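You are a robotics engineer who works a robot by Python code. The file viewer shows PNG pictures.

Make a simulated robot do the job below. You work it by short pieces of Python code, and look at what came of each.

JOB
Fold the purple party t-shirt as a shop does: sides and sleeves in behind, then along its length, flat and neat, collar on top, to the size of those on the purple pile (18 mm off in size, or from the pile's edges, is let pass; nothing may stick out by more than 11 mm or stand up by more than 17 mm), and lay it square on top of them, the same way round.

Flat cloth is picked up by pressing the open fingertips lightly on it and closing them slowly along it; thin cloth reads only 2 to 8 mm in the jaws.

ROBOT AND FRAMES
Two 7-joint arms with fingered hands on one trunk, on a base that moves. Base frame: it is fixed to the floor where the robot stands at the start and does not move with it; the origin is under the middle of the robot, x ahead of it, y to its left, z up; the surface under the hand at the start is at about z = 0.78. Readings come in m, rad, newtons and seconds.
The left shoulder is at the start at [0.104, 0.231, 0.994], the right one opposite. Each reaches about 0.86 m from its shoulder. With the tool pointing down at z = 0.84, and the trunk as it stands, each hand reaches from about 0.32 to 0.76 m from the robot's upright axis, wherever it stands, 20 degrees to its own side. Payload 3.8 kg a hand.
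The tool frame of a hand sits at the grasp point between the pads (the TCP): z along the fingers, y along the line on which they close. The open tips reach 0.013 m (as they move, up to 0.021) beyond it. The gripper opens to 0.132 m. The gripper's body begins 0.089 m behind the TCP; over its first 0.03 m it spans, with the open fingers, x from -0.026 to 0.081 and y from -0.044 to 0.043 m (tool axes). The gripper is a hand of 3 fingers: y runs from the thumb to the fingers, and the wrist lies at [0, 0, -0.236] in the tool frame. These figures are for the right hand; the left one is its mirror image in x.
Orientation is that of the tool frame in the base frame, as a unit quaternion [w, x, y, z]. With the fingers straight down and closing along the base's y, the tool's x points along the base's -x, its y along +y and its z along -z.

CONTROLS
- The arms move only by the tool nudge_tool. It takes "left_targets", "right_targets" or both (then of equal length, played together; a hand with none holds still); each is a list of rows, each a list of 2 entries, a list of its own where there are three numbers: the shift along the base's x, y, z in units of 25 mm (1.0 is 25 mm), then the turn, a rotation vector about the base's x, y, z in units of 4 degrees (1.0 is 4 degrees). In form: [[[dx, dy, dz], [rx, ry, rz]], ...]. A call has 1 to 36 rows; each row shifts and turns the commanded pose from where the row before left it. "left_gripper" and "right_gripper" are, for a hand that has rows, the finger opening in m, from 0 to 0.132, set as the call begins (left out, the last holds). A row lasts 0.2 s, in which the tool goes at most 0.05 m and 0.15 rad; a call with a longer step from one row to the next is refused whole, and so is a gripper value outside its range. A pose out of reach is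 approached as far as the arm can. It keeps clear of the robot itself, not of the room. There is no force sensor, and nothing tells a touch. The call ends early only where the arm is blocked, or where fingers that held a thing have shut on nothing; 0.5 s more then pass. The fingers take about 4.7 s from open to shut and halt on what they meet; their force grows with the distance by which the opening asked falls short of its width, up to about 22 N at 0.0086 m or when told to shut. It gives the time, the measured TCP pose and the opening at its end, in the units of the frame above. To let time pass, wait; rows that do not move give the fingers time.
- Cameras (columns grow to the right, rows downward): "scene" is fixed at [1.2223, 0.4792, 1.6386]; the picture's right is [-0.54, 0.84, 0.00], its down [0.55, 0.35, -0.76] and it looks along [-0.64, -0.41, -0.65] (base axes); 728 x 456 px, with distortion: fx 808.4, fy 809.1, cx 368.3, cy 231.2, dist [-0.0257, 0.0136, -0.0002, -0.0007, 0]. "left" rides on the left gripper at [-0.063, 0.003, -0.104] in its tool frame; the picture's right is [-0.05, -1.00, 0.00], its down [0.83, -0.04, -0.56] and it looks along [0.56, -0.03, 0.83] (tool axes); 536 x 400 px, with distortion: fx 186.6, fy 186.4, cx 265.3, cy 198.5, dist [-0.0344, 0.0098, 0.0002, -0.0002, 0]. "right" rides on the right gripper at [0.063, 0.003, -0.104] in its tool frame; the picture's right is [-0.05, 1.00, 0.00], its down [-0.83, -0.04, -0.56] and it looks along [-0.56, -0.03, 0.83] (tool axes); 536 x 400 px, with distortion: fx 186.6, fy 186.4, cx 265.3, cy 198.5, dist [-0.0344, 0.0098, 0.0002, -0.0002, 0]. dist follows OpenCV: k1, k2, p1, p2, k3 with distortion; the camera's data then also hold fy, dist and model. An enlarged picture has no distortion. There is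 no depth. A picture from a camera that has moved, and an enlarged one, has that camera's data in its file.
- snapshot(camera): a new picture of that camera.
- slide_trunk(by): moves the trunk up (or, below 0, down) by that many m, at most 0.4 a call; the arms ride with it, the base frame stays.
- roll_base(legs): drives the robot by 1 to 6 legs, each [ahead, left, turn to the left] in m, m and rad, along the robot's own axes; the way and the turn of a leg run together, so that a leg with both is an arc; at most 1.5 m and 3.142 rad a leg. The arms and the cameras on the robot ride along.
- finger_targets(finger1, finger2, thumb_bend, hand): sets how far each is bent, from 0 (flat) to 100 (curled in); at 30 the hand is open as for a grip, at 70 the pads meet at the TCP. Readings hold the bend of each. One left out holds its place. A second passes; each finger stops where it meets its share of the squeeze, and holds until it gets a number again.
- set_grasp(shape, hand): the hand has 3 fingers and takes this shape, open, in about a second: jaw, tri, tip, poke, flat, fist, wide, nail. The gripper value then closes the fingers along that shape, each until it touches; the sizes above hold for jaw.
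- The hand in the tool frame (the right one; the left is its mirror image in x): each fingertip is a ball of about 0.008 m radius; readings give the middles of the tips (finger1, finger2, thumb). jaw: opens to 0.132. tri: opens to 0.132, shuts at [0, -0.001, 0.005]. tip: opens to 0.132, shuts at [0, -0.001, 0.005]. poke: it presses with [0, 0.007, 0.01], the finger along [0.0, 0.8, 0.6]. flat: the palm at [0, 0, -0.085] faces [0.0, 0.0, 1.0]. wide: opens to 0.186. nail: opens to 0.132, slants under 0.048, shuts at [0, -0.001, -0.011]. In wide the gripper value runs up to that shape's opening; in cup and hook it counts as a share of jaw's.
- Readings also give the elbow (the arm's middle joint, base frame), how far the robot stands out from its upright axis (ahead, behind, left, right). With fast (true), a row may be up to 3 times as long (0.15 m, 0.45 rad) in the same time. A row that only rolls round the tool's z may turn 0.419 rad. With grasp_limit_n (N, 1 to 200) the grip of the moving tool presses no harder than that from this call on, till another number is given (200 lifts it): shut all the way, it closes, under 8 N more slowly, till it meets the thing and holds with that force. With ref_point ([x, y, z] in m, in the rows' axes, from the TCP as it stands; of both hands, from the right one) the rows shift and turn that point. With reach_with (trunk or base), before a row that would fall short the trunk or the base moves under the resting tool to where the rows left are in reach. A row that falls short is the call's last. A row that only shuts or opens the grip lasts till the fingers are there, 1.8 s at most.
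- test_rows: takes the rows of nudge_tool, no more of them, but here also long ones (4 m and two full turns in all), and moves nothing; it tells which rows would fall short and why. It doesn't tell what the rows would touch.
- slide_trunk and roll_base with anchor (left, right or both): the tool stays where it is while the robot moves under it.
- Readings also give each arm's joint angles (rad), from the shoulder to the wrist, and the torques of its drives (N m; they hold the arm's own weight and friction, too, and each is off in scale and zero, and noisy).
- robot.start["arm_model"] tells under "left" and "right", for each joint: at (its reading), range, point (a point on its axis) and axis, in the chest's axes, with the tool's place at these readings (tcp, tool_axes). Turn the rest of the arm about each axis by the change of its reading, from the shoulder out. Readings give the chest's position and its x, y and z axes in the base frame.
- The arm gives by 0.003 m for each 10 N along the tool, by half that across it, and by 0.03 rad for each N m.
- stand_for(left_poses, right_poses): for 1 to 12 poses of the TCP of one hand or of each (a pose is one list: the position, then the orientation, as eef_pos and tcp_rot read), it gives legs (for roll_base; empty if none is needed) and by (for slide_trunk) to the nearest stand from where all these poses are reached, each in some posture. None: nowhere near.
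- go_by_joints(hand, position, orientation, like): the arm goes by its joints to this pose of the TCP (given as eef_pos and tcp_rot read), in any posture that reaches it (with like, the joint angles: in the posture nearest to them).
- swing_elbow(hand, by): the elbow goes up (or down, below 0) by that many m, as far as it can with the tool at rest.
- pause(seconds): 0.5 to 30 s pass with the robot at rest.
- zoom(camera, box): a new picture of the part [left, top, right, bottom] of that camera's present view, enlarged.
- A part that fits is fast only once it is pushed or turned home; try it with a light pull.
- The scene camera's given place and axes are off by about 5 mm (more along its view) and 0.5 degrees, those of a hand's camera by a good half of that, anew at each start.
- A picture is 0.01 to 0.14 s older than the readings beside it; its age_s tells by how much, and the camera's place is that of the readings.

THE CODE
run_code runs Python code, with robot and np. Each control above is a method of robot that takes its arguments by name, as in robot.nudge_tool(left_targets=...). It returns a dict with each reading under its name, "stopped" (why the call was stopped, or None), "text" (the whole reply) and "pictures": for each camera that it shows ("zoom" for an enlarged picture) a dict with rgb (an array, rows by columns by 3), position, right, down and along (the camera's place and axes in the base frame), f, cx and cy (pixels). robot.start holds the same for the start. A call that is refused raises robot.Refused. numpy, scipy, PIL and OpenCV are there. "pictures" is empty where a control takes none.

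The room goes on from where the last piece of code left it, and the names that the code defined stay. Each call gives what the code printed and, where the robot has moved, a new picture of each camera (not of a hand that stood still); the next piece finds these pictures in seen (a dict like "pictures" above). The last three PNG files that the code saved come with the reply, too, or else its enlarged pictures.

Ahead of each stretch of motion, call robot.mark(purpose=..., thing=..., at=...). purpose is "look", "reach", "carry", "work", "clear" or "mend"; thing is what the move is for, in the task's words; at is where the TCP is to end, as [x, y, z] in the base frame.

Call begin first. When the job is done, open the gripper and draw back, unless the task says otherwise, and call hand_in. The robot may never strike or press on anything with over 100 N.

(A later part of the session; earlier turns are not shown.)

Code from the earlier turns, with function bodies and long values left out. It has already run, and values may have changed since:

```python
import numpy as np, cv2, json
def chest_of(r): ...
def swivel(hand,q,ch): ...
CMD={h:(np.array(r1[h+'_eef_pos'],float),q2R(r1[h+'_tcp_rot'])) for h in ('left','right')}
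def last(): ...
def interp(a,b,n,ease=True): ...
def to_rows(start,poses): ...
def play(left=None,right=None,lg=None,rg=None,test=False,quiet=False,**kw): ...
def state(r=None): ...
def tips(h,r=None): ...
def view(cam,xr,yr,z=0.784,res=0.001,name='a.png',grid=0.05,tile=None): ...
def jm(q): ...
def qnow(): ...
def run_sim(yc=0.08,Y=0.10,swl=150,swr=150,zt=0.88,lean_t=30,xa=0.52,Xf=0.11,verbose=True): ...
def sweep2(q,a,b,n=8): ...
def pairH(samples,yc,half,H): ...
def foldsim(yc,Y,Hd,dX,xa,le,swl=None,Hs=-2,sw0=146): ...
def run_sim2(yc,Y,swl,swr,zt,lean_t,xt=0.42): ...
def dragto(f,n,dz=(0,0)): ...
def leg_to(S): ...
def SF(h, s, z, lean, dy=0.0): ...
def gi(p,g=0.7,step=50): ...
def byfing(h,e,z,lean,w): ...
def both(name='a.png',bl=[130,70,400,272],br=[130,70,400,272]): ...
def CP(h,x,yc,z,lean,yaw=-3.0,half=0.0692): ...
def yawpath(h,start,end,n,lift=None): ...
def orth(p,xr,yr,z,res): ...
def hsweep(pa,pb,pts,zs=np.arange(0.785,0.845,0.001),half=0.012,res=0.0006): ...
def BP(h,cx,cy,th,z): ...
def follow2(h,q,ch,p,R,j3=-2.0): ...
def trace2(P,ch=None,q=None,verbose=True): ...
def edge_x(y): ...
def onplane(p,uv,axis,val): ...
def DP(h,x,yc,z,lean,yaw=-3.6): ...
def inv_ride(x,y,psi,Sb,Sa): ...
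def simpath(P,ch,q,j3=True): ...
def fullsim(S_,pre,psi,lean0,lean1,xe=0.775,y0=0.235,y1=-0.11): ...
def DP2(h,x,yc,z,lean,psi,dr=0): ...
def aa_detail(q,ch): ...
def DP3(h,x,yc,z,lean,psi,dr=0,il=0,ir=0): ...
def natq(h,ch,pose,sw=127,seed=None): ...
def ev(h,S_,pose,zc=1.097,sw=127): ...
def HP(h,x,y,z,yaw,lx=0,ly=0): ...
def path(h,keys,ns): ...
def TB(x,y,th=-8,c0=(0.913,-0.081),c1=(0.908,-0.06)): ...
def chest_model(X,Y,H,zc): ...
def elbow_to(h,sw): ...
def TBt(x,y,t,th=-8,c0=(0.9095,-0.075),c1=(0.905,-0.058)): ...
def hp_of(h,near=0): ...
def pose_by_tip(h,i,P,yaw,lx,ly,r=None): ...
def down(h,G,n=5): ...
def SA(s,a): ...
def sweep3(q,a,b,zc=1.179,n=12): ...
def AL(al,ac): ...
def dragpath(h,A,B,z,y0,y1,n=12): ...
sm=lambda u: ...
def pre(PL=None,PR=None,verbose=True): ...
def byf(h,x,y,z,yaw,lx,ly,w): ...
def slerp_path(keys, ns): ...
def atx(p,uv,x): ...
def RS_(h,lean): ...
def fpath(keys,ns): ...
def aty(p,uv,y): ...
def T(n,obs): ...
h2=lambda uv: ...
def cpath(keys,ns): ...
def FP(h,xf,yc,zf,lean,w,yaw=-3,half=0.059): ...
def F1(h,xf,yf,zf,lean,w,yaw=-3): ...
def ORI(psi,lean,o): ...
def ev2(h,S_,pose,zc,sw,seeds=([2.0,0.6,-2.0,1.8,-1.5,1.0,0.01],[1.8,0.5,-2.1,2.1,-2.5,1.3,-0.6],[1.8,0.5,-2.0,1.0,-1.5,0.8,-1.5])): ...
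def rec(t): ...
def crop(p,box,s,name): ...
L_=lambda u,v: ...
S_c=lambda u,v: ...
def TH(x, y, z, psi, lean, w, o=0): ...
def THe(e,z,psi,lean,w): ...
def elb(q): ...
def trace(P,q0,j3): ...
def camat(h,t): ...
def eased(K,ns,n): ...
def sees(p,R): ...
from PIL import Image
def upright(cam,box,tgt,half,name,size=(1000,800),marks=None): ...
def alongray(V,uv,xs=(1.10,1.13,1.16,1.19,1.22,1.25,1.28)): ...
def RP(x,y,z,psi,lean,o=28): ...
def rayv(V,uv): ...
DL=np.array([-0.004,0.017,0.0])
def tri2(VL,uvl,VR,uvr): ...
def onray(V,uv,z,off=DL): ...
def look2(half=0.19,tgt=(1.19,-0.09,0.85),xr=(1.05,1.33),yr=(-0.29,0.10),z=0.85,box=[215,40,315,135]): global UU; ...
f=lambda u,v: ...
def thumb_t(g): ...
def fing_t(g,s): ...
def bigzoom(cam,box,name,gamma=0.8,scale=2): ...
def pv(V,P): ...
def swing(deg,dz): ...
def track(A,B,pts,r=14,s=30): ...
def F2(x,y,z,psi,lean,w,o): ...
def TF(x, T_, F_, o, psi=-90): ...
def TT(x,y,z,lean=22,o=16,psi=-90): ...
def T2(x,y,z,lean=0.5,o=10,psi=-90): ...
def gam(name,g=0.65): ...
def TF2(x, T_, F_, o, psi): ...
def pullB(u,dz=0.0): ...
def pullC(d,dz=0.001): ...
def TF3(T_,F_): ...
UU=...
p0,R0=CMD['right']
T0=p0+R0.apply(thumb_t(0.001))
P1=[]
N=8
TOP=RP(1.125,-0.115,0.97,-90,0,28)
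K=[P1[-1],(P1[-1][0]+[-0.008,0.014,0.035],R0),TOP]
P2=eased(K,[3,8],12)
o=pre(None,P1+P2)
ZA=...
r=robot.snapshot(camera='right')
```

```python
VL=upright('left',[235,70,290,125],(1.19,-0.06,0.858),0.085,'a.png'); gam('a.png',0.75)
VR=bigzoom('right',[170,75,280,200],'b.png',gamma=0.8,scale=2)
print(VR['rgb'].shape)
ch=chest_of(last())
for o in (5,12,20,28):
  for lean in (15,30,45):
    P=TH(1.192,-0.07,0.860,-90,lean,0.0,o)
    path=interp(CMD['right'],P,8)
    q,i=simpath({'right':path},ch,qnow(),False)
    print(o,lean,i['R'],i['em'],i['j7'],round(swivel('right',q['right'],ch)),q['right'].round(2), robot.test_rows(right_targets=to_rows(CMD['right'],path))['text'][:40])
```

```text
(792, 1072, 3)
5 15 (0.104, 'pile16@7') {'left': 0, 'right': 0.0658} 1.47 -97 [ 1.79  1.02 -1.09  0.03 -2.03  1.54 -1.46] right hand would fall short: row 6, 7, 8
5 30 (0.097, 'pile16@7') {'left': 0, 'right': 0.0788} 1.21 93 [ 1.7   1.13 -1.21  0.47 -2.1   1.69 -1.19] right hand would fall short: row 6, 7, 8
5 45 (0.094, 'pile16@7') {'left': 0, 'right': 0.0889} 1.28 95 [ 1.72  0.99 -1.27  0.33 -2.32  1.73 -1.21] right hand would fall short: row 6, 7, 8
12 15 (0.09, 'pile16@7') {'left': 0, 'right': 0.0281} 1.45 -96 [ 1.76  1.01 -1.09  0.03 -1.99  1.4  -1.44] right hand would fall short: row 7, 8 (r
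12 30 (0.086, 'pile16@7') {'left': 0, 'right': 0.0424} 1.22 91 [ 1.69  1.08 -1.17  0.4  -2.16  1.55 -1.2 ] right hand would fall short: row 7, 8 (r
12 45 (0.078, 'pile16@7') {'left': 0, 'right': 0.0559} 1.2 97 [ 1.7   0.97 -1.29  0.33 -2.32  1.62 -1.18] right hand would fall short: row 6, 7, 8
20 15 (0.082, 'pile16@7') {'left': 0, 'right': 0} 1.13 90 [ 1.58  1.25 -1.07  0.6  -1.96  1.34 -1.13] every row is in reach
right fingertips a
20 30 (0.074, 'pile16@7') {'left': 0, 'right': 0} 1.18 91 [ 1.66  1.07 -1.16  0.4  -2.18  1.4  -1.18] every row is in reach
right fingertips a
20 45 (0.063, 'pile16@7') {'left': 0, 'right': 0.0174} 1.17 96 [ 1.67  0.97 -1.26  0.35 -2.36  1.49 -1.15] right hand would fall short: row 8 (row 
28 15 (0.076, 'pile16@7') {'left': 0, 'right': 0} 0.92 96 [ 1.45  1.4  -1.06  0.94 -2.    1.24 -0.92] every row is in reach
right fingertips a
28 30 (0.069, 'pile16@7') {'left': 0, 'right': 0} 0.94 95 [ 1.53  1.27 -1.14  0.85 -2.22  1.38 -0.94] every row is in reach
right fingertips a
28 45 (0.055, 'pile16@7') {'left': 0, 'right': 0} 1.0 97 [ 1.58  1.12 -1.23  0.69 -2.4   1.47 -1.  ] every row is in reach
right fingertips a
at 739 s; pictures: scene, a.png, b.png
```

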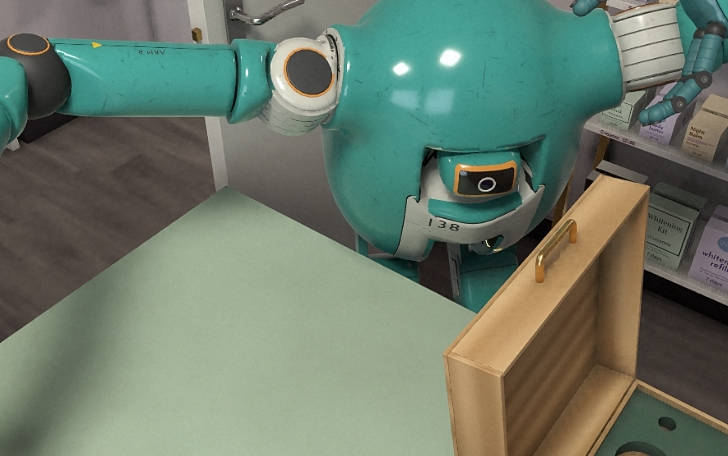

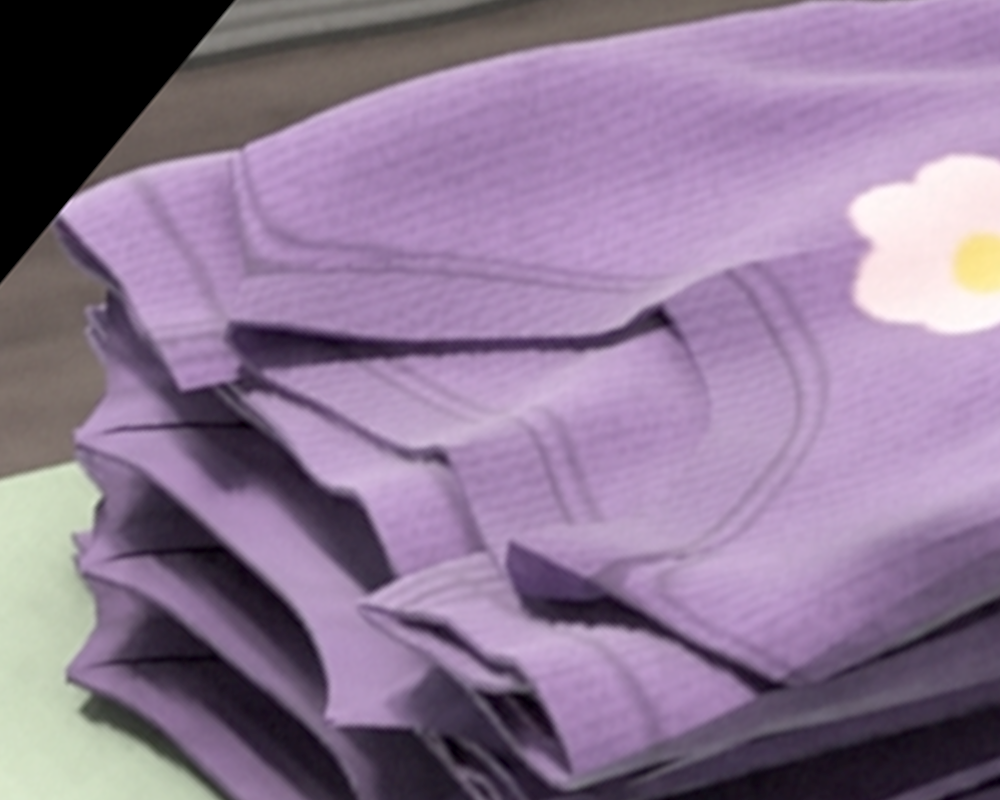

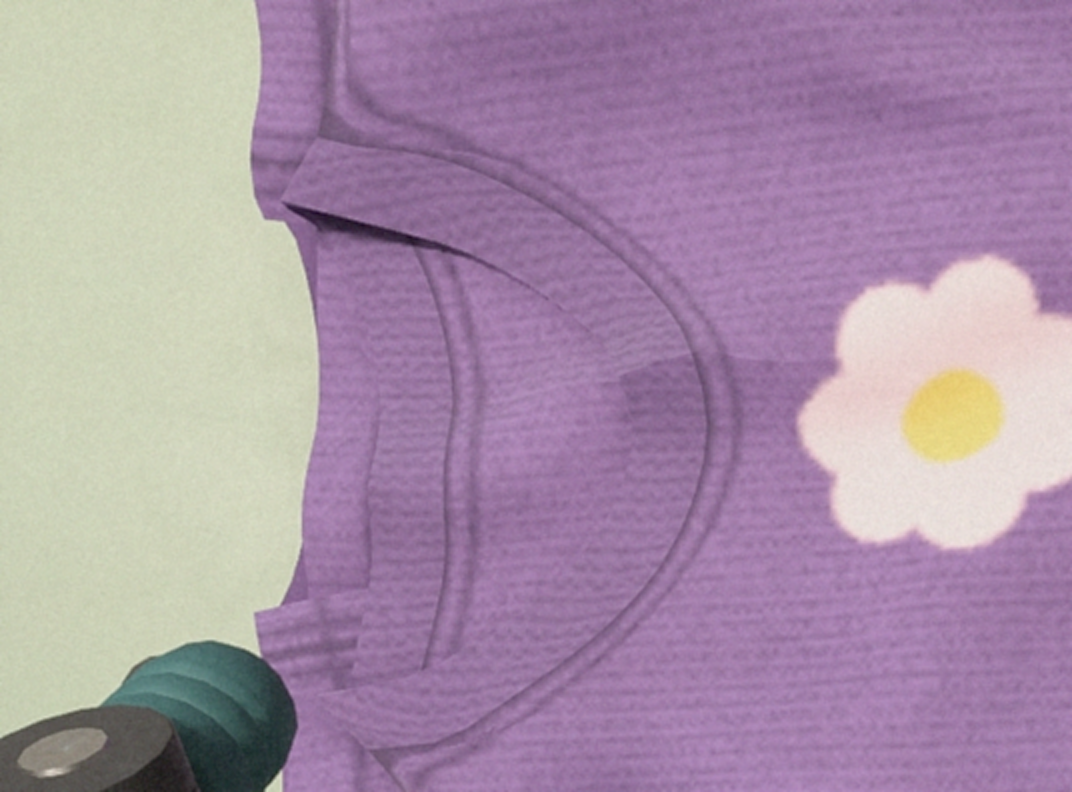

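```python
ch=chest_of(last())
X=1.194; O=22
K0,g0=TF(X,(-0.056,0.885),(-0.111,0.902),O)
K1,g1=TF(X,(-0.060,0.8615),(-0.115,0.8775),O)
print(g0,g1)
path=eased([CMD['right'],(K0[0]+[-0.012,0,0.02],K0[1]),K0,K1],[7,2.5,3],14)
p=pre(None,path)
if p['ok']:
    robot.mark(purpose='reach',thing='front of the collar of the purple party t-shirt',at=[float(v) for v in K1[0]])
    REF=last()
    r=play(None,path,rg=g1,quiet=True); print(tips('right').round(4), r['right_gripper'] if 'right_gripper' in r else [k for k in r if 'right' in k])
    VL2=upright('left',[235,70,290,125],(1.19,-0.06,0.858),0.085,'a.png'); gam('a.png',0.75)
    VR2=bigzoom('right',[190,110,340,260],'b.png',gamma=0.8,scale=2)
```

```text
0.04056735185849702 0.04028001396647873
step [0.015 0.063] every row is in reach 
  {'L': (0.127, 'lid18@0'), 'R': (0.088, 'pile16@13'), 'body': 0.13, 'aa': 0.319, 'em': {'left': 0, 'right': 0}, 'j7': 1.11} [84, 91] 
  [ 2.64  1.82 -1.32  2.33 -0.69  0.74 -0.78] [ 1.54  1.3  -1.04  0.69 -1.99  1.34 -1.1 ]
[[ 1.2052 -0.1123  0.8815]
 [ 1.1827 -0.1144  0.8725]
 [ 1.1938 -0.0592  0.8622]] ['right_eef_pos', 'right_tcp_rot', 'right_opening', 'right_shape', 'right_bend', 'right_fingertips', 'right_joint angles', 'right_joint torques', 'right_elbow', "right joints allow a turn about the tool's z of"]
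at 743 s; pictures: scene, right, a.png, b.png
```

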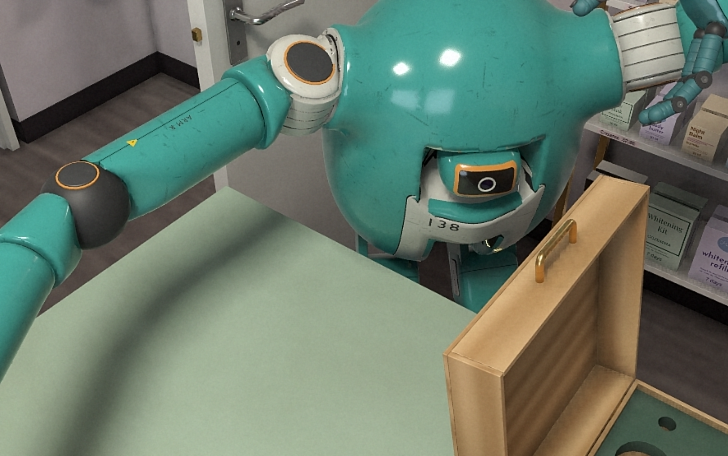

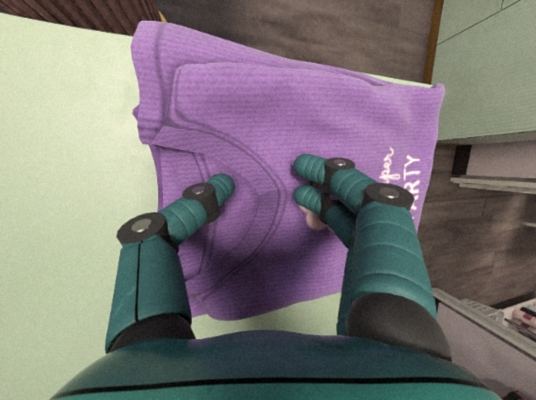

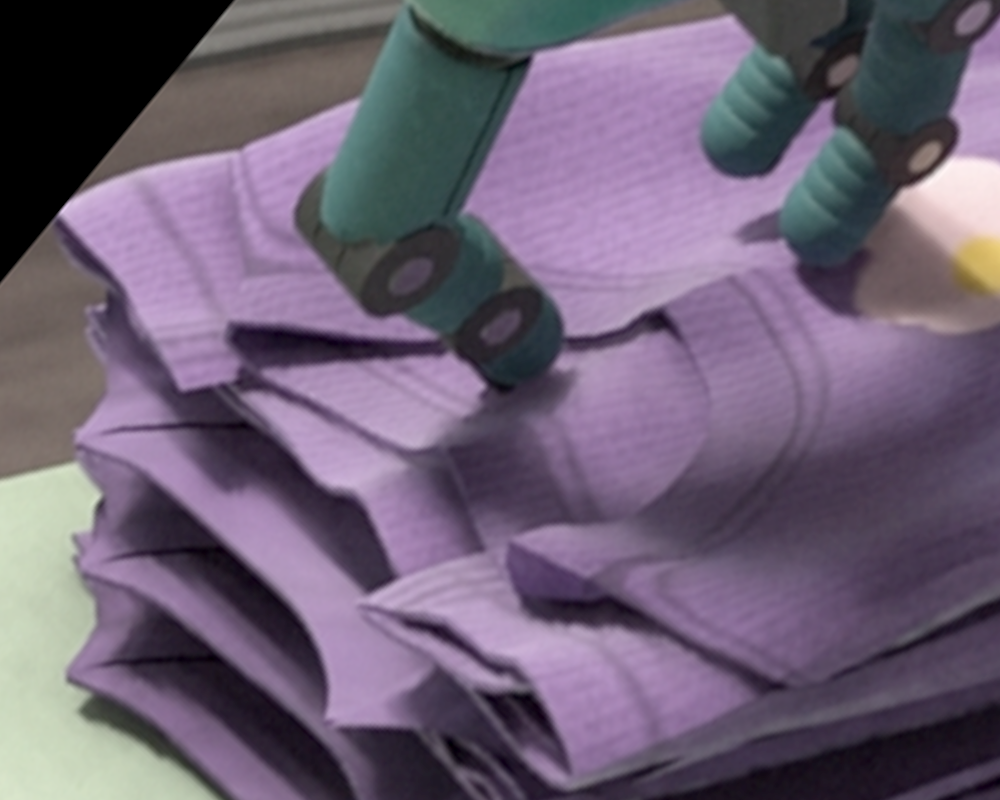

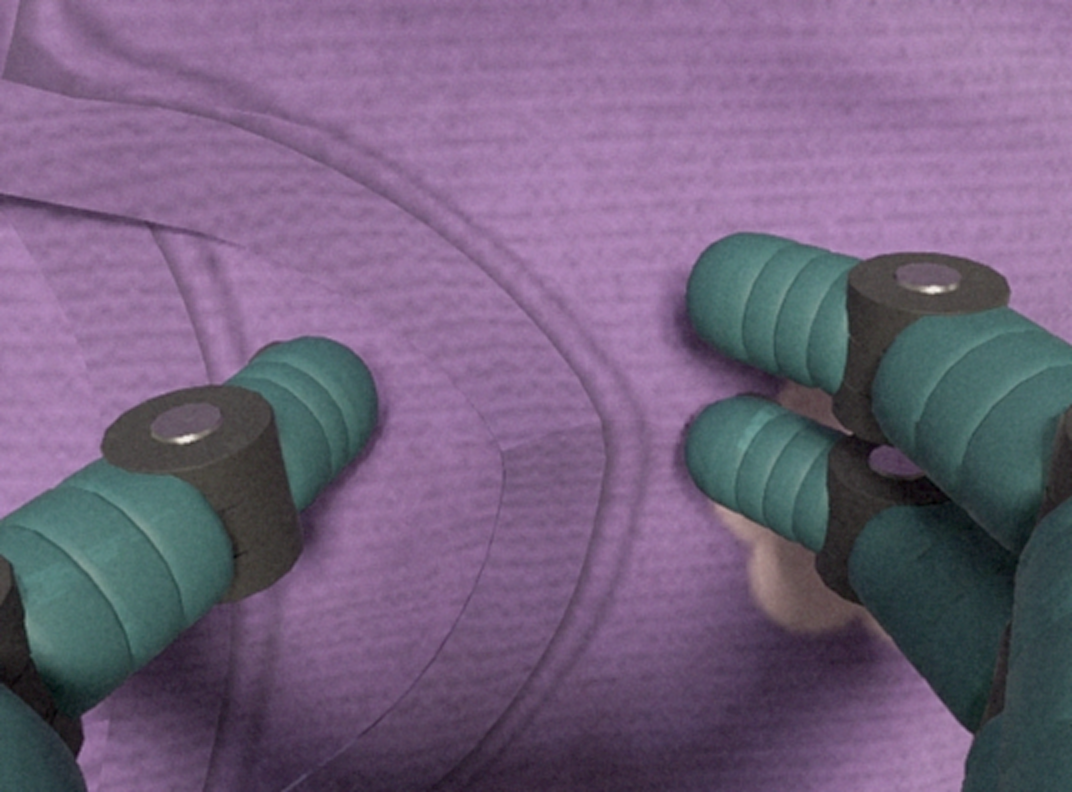

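```python
print('crest edge',tri2(VL2,(663,312),VR2,(503,452)))
print('seam crest',tri2(VL2,(735,272),VR2,(603,424)))
print('thumb',tri2(VL2,(518,342),VR2,(318,392)))
print('near finger',tri2(VL2,(824,225),VR2,(742,448)))
print('far finger',tri2(VL2,(743,133),VR2,(748,293)))
T=tips('right'); print(T.round(4))
for t in T: print(pv(VL2,t-DL),pv(VR2,t))
```

```text
crest edge (array([ 1.188, -0.08 ,  0.865]), 0.0026)
seam crest (array([ 1.191, -0.095,  0.867]), 0.0013)
thumb (array([ 1.198, -0.057,  0.86 ]), 0.0027)
near finger (array([ 1.187, -0.111,  0.874]), 0.0018)
far finger (array([ 1.208, -0.107,  0.884]), 0.0017)
[[ 1.2052 -0.1123  0.8815]
 [ 1.1827 -0.1144  0.8725]
 [ 1.1938 -0.0592  0.8622]]
[783.4 141.6] [762.8 306. ]
[862.8 234.3] [745.6 470.7]
[557.8 336.9] [320.8 416. ]
at 743 s; pictures: none, as the robot has not moved
```

```python
ch=chest_of(last())
K2,g2=TF(1.189,(-0.080,0.859),(-0.114,0.8745),O)
Km,gm=TF(1.192,(-0.067,0.859),(-0.1145,0.876),O)
print(g2)
path=eased([CMD['right'],Km,K2],[1,1.5],5)
p=pre(None,path)
if p['ok']:
    robot.mark(purpose='reach',thing='front of the collar of the purple party t-shirt',at=[float(v) for v in K2[0]])
    r=play(None,path,rg=g2,quiet=True); print(tips('right').round(4), r['right_opening'])
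    VL3=upright('left',[235,70,290,125],(1.19,-0.06,0.858),0.085,'a.png'); gam('a.png',0.75)
    VR3=bigzoom('right',[190,110,340,260],'b.png',gamma=0.8,scale=2)
```

```text
0.02036642878306679
step [0.003 0.044] every row is in reach 
  {'L': (0.128, 'lid18@0'), 'R': (0.08, 'pile16@3'), 'body': 0.13, 'aa': 0.319, 'em': {'left': 0, 'right': 0}, 'j7': 1.09} [84, 97] 
  [ 2.64  1.82 -1.32  2.33 -0.69  0.74 -0.78] [ 1.58  1.29 -1.19  0.72 -2.04  1.37 -1.05]
[[ 1.2005 -0.1089  0.8781]
 [ 1.178  -0.1107  0.8691]
 [ 1.1877 -0.0838  0.863 ]] 0.0166
at 744 s; pictures: scene, right, a.png, b.png
```

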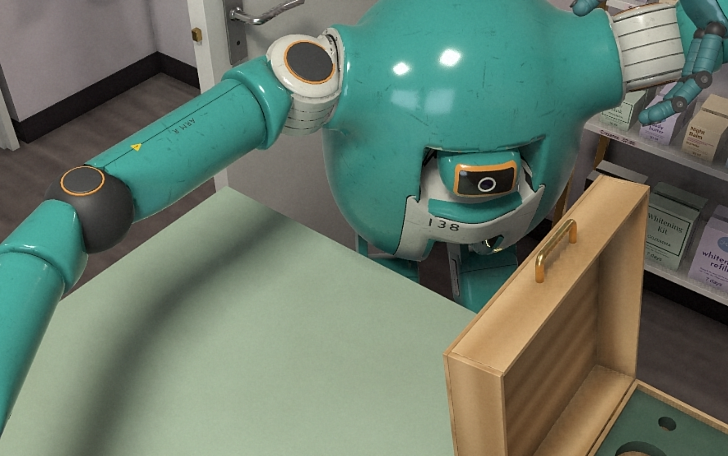

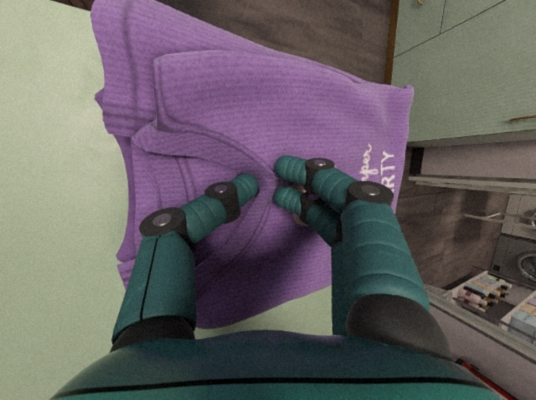

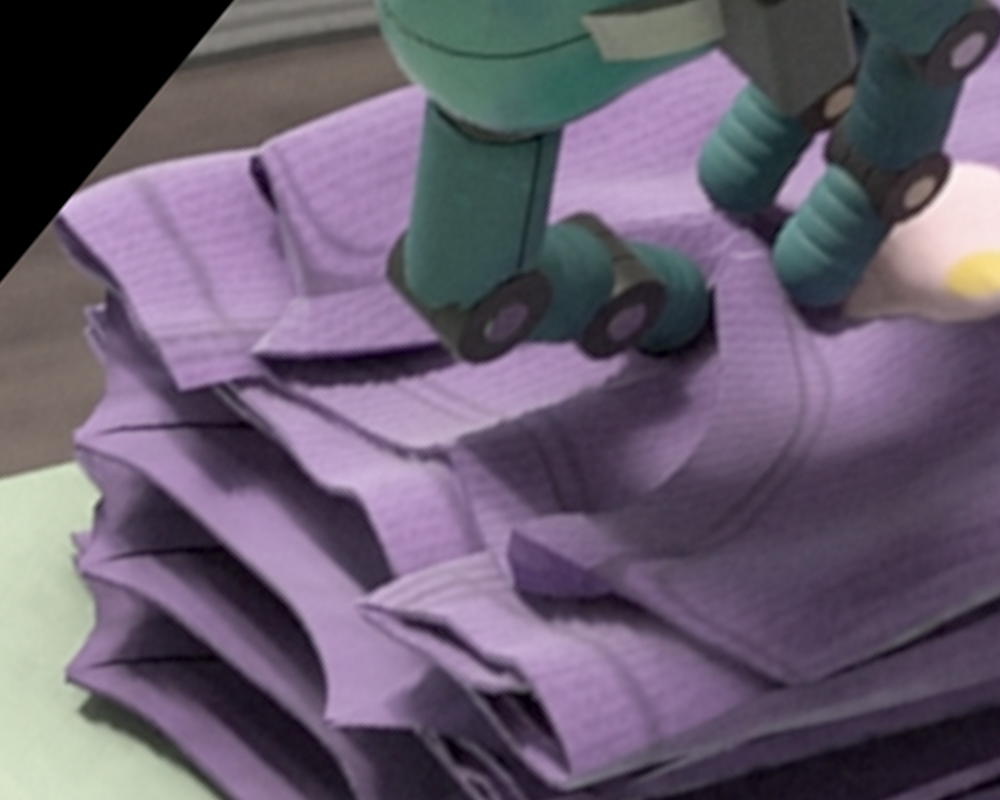

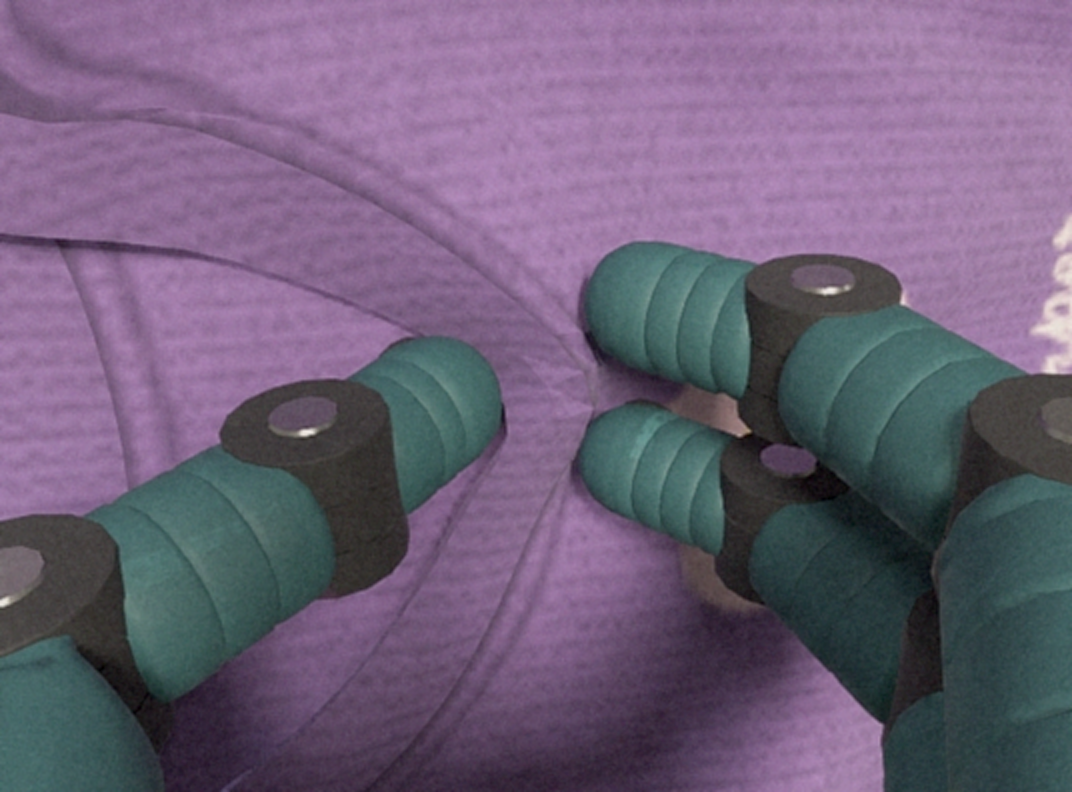

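```python
P0=CMD['right']
P1=(P0[0]+[0,0.003,-0.0005],P0[1])
path=interp(P0,P1,3)+[P1]*3
robot.mark(purpose='reach',thing='front of the collar of the purple party t-shirt',at=[float(v) for v in P1[0]])
r=play(None,path,rg=0.0,quiet=True,grasp_limit_n=8); print(tips('right').round(4), r['right_opening'], r['stopped'])
VL3=upright('left',[235,70,290,125],(1.19,-0.06,0.858),0.085,'a.png'); gam('a.png',0.75)
VR3=bigzoom('right',[190,110,340,260],'b.png',gamma=0.8,scale=2)
```

```text
[[ 1.1992 -0.0994  0.8763]
 [ 1.1773 -0.1013  0.8669]
 [ 1.1877 -0.0867  0.868 ]] 0.0069 None
at 746 s; pictures: scene, right, a.png, b.png
```

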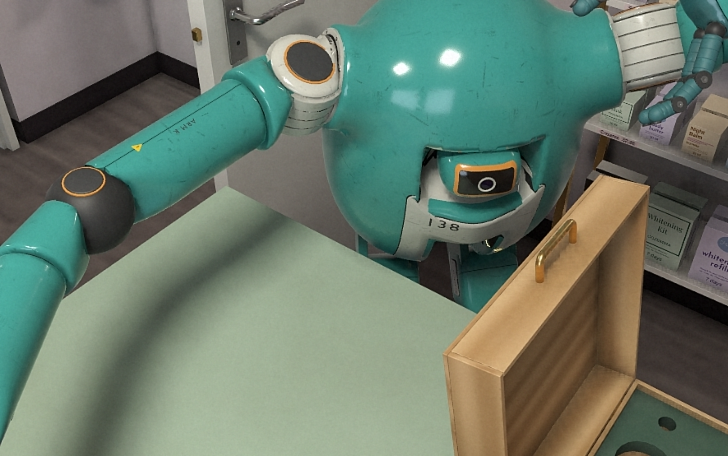

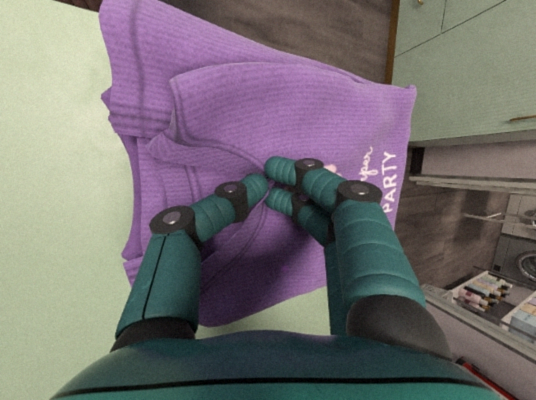

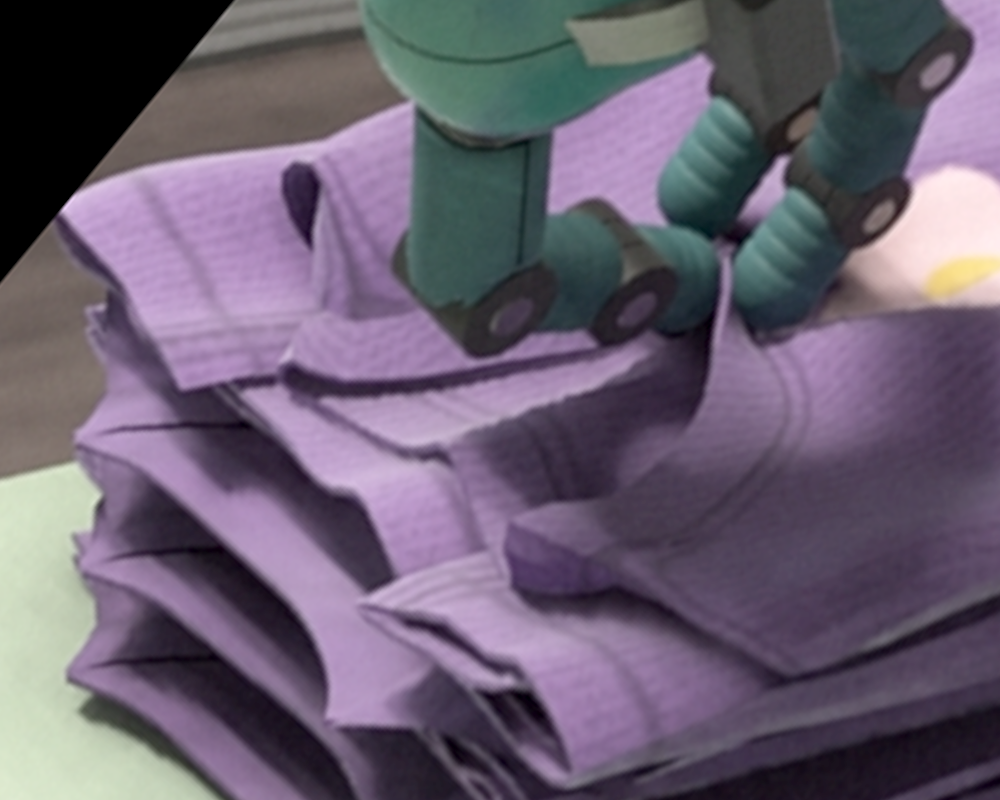

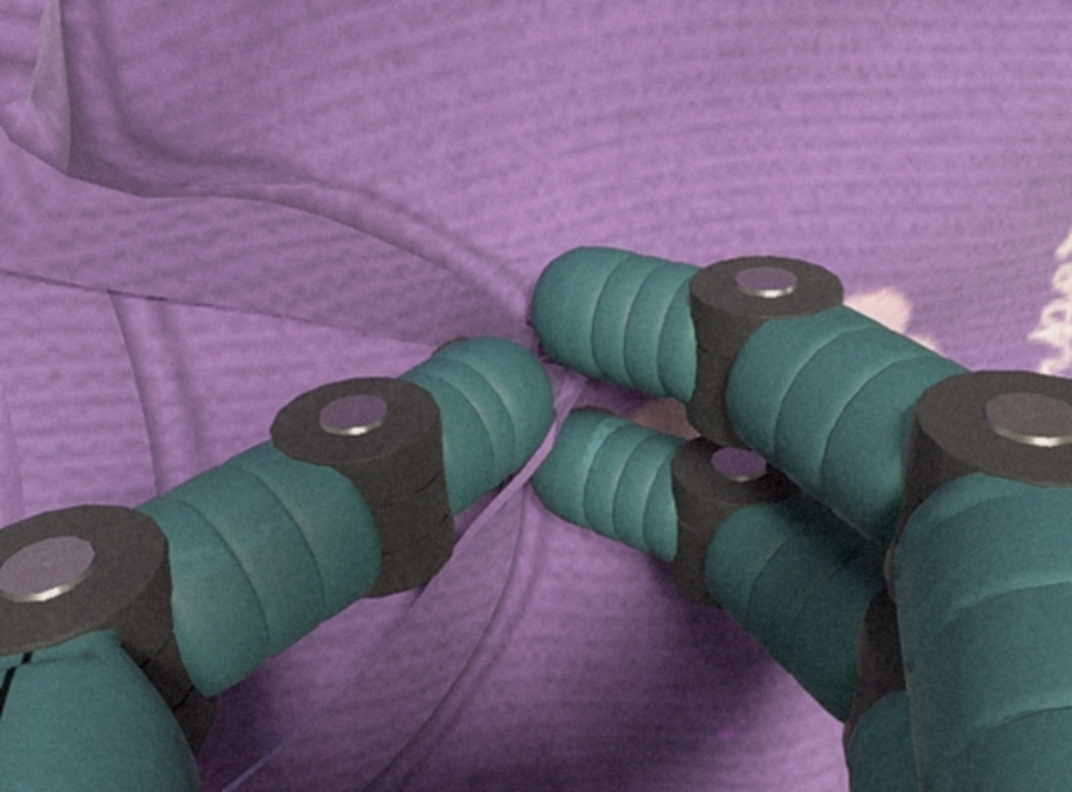

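```python
PG=CMD['right']
P1=(PG[0]+[0.006,0.020,0.005],PG[1])
path=eased([PG,(PG[0]+[0.002,0.007,0.003],PG[1]),P1],[1,2],6)
p=pre(None,path)
if p['ok']:
    robot.mark(purpose='work',thing='upper half of the purple party t-shirt',at=[float(v) for v in P1[0]])
    r=play(None,path,quiet=True); print(tips('right').round(4), r['right_opening'], r['stopped'])
    UU=upright('left',[215,40,315,135],(1.19,-0.11,0.85),0.19,'a.png')
    VL3=upright('left',[235,70,290,125],(1.19,-0.06,0.858),0.085,'b.png'); gam('b.png',0.75)
    view('right',(1.05,1.33),(-0.29,0.10),z=0.858,res=0.0004,name='c.png')
```

```text
step [0.005 0.   ] every row is in reach 
  {'L': (0.128, 'lid18@0'), 'R': (0.08, 'pile16@0'), 'body': 0.13, 'aa': 0.318, 'em': {'left': 0, 'right': 0}, 'j7': 1.1} [84, 95] 
  [ 2.64  1.82 -1.32  2.33 -0.69  0.74 -0.78] [ 1.64  1.19 -1.2   0.58 -2.06  1.37 -1.1 ]
[[ 1.2054 -0.0779  0.8794]
 [ 1.1835 -0.0814  0.8707]
 [ 1.1939 -0.0668  0.8718]] 0.0059 None
at 747 s; pictures: scene, right, a.png, b.png, c.png
```

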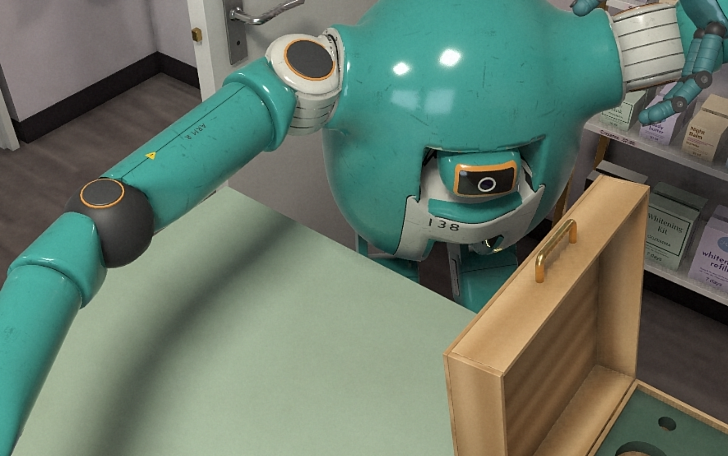

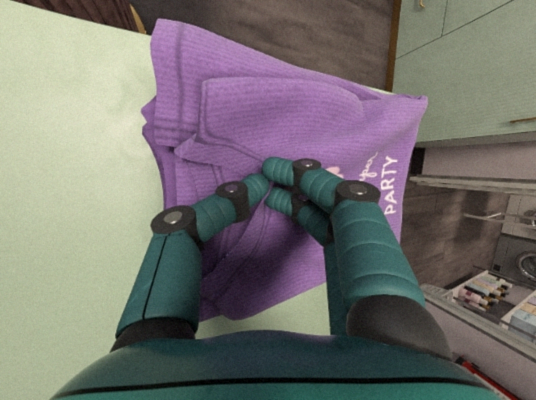

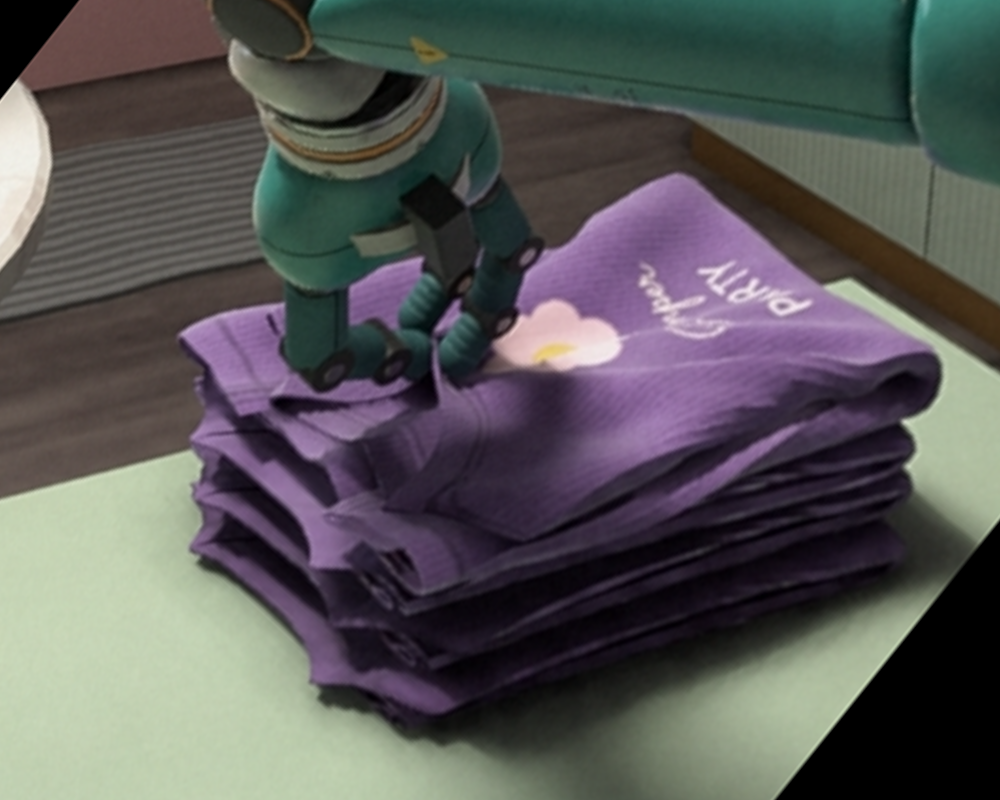

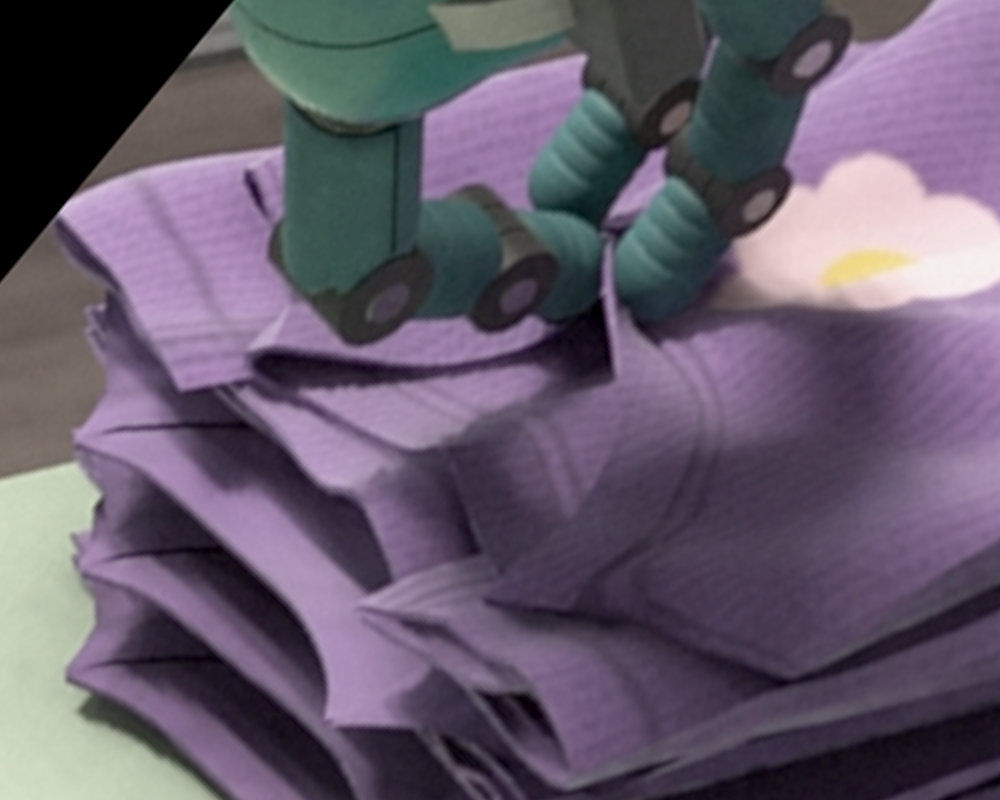

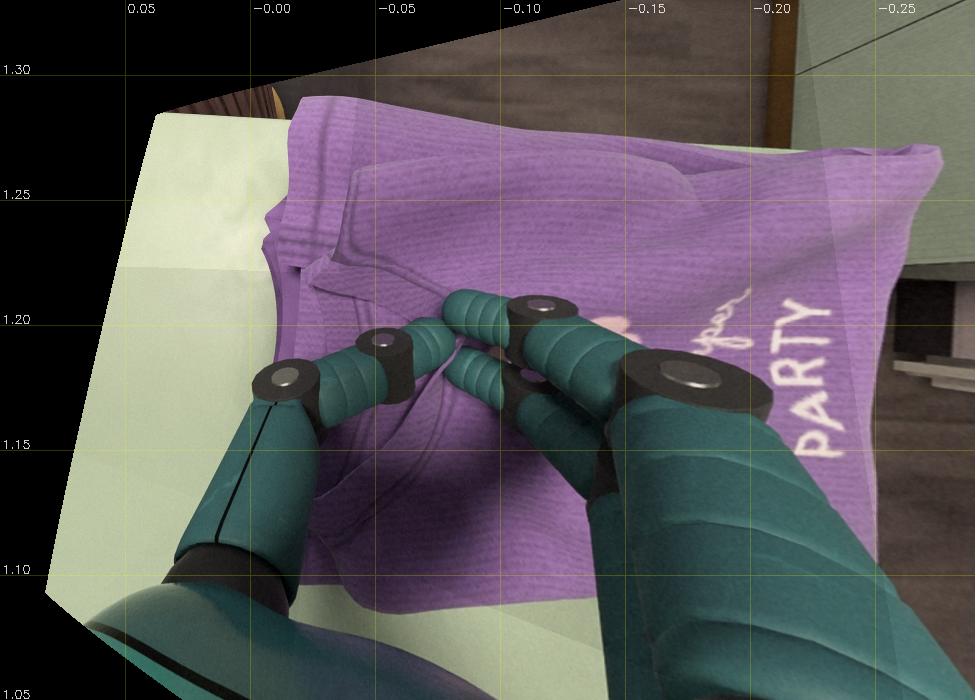

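```python
P0=CMD['right']
P1=(PG[0]+[0.010,0.036,0.022],PG[1])
path=eased([P0,(P0[0]+[0.001,0.005,0.011],PG[1]),P1],[1,1],6)
p=pre(None,path)
if p['ok']:
    robot.mark(purpose='work',thing='upper half of the purple party t-shirt',at=[float(v) for v in P1[0]])
    r=play(None,path,quiet=True); print(tips('right').round(4), r['right_opening'], r['stopped'])
    UU=upright('left',[215,40,315,135],(1.19,-0.11,0.85),0.19,'a.png')
    VL3=upright('left',[235,70,290,125],(1.19,-0.06,0.858),0.085,'b.png'); gam('b.png',0.75)
    view('right',(1.05,1.33),(-0.29,0.10),z=0.858,res=0.0004,name='c.png')
```

```text
step [0.006 0.   ] every row is in reach 
  {'L': (0.128, 'lid18@0'), 'R': (0.086, 'pile16@0'), 'body': 0.129, 'aa': 0.318, 'em': {'left': 0, 'right': 0}, 'j7': 1.15} [84, 92] 
  [ 2.64  1.82 -1.32  2.33 -0.69  0.74 -0.78] [ 1.71  1.12 -1.21  0.46 -2.08  1.38 -1.15]
[[ 1.2099 -0.0621  0.8967]
 [ 1.188  -0.0656  0.888 ]
 [ 1.1984 -0.051   0.8891]] 0.0059 None
at 749 s; pictures: scene, right, a.png, b.png, c.png
```

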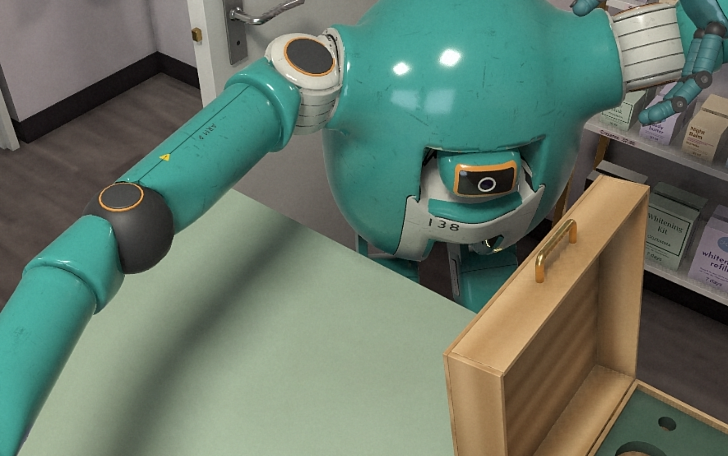

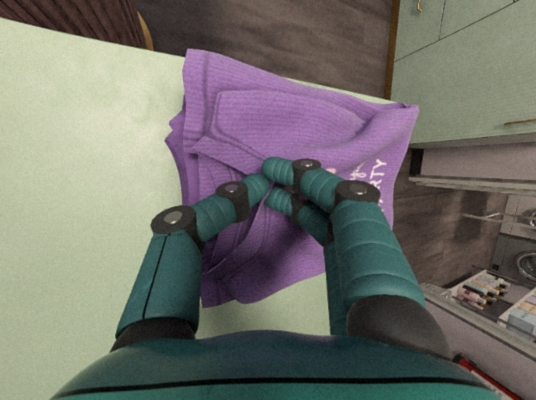

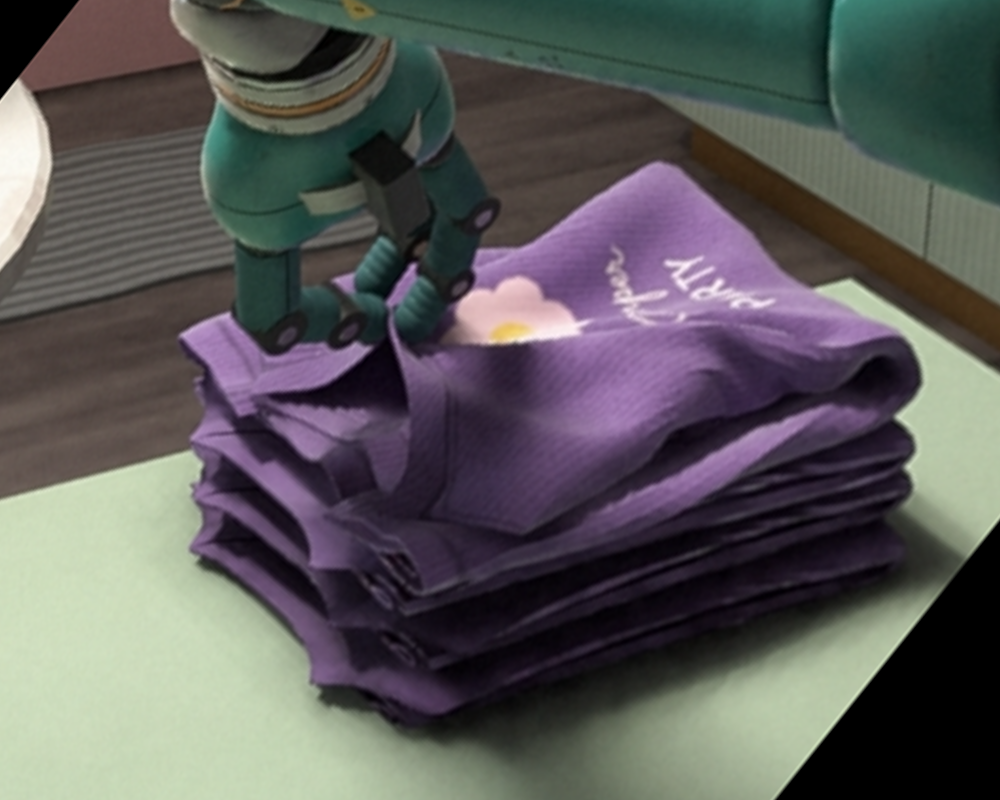

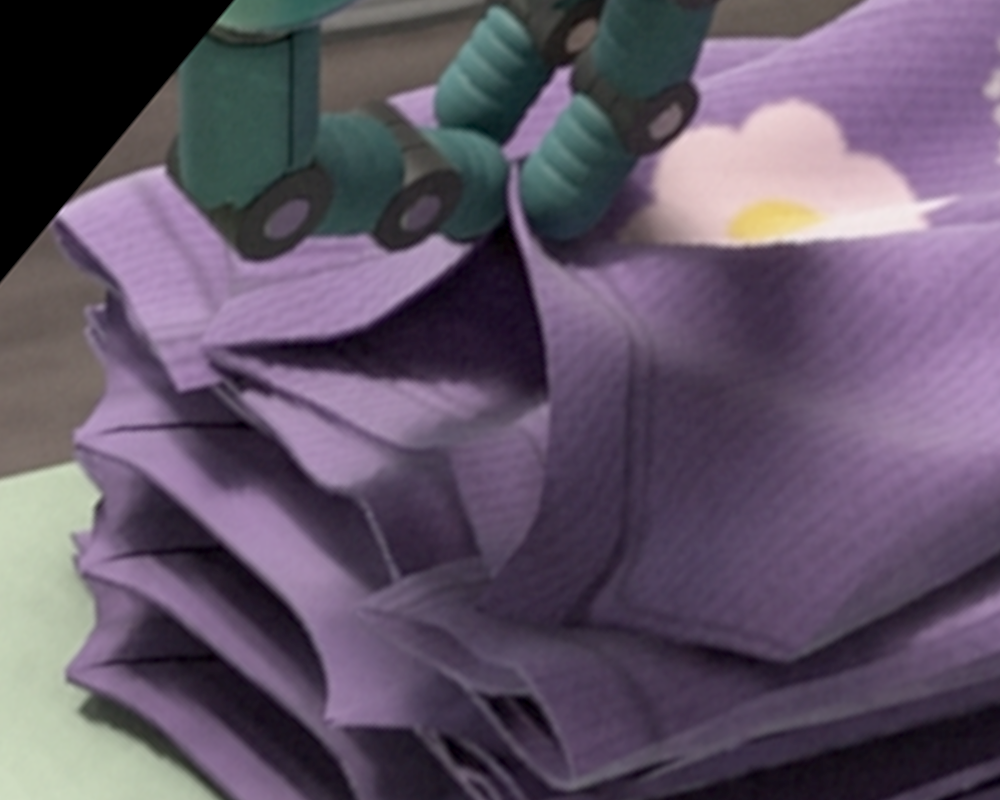

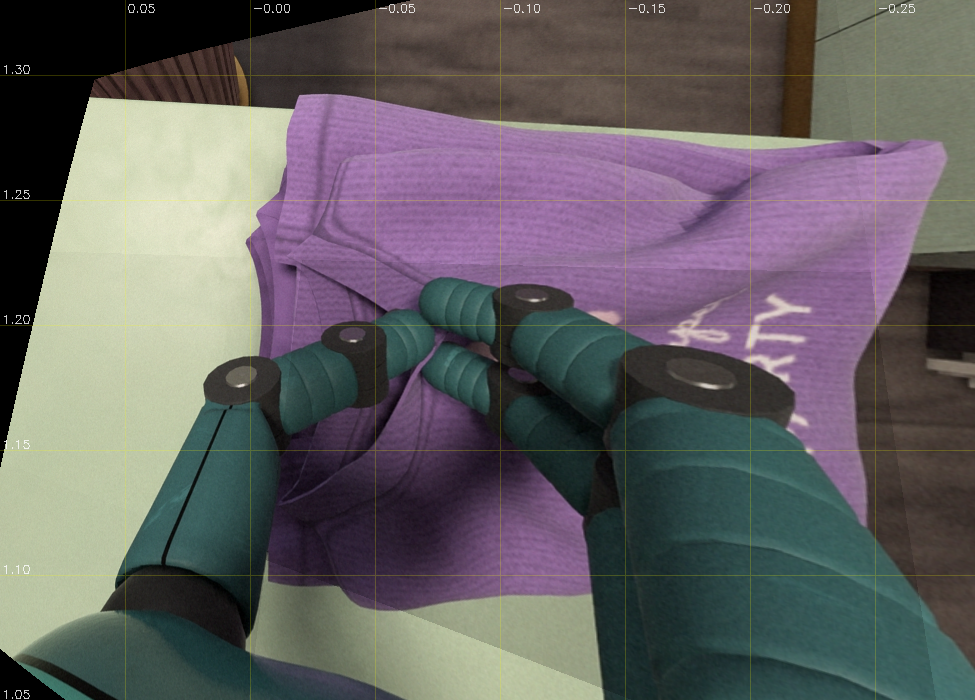

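```python
ch=chest_of(last())
P0=CMD['right']
P1=(PG[0]+[0.010,0.034,0.004],PG[1])
path=interp(P0,P1,4)
robot.mark(purpose='work',thing='upper half of the purple party t-shirt',at=[float(v) for v in P1[0]])
r=play(None,path,quiet=True)
VL3=upright('left',[235,70,290,125],(1.19,-0.06,0.858),0.085,'b.png'); gam('b.png',0.75)
P2=(P1[0]+[0,0.004,0.006],PG[1])
path=interp(P1,P2,3)
P3=RP(1.18,-0.05,0.925,-75,20,24)
path2=eased([P2,(P2[0]+[0,0.001,0.02],PG[1]),P3],[1,1.5],7)
p=pre(None,path+path2)
if p['ok']:
    robot.mark(purpose='clear',thing='front of the collar of the purple party t-shirt',at=[float(v) for v in P3[0]])
    r=play(None,path+path2,rg=0.036,quiet=True); print(tips('right').round(4), r['right_opening'], r['stopped'])
    UU=upright('left',[215,40,315,135],(1.19,-0.11,0.85),0.19,'a.png')
    view('right',(1.05,1.33),(-0.29,0.10),z=0.858,res=0.0004,name='c.png')
```

```text
step [0.011 0.101] every row is in reach 
  {'L': (0.128, 'lid18@0'), 'R': (0.085, 'pile16@0'), 'body': 0.129, 'aa': 0.318, 'em': {'left': 0, 'right': 0}, 'j7': 1.17} [84, 94] 
  [ 2.64  1.82 -1.32  2.33 -0.69  0.74 -0.78] [ 1.61  1.44 -1.13  1.01 -1.96  1.34 -1.17]
[[ 1.1985 -0.0691  0.936 ]
 [ 1.1783 -0.0781  0.9242]
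 [ 1.1748 -0.0262  0.9127]] 0.0349 None
at 753 s; pictures: scene, right, b.png, a.png, c.png
```

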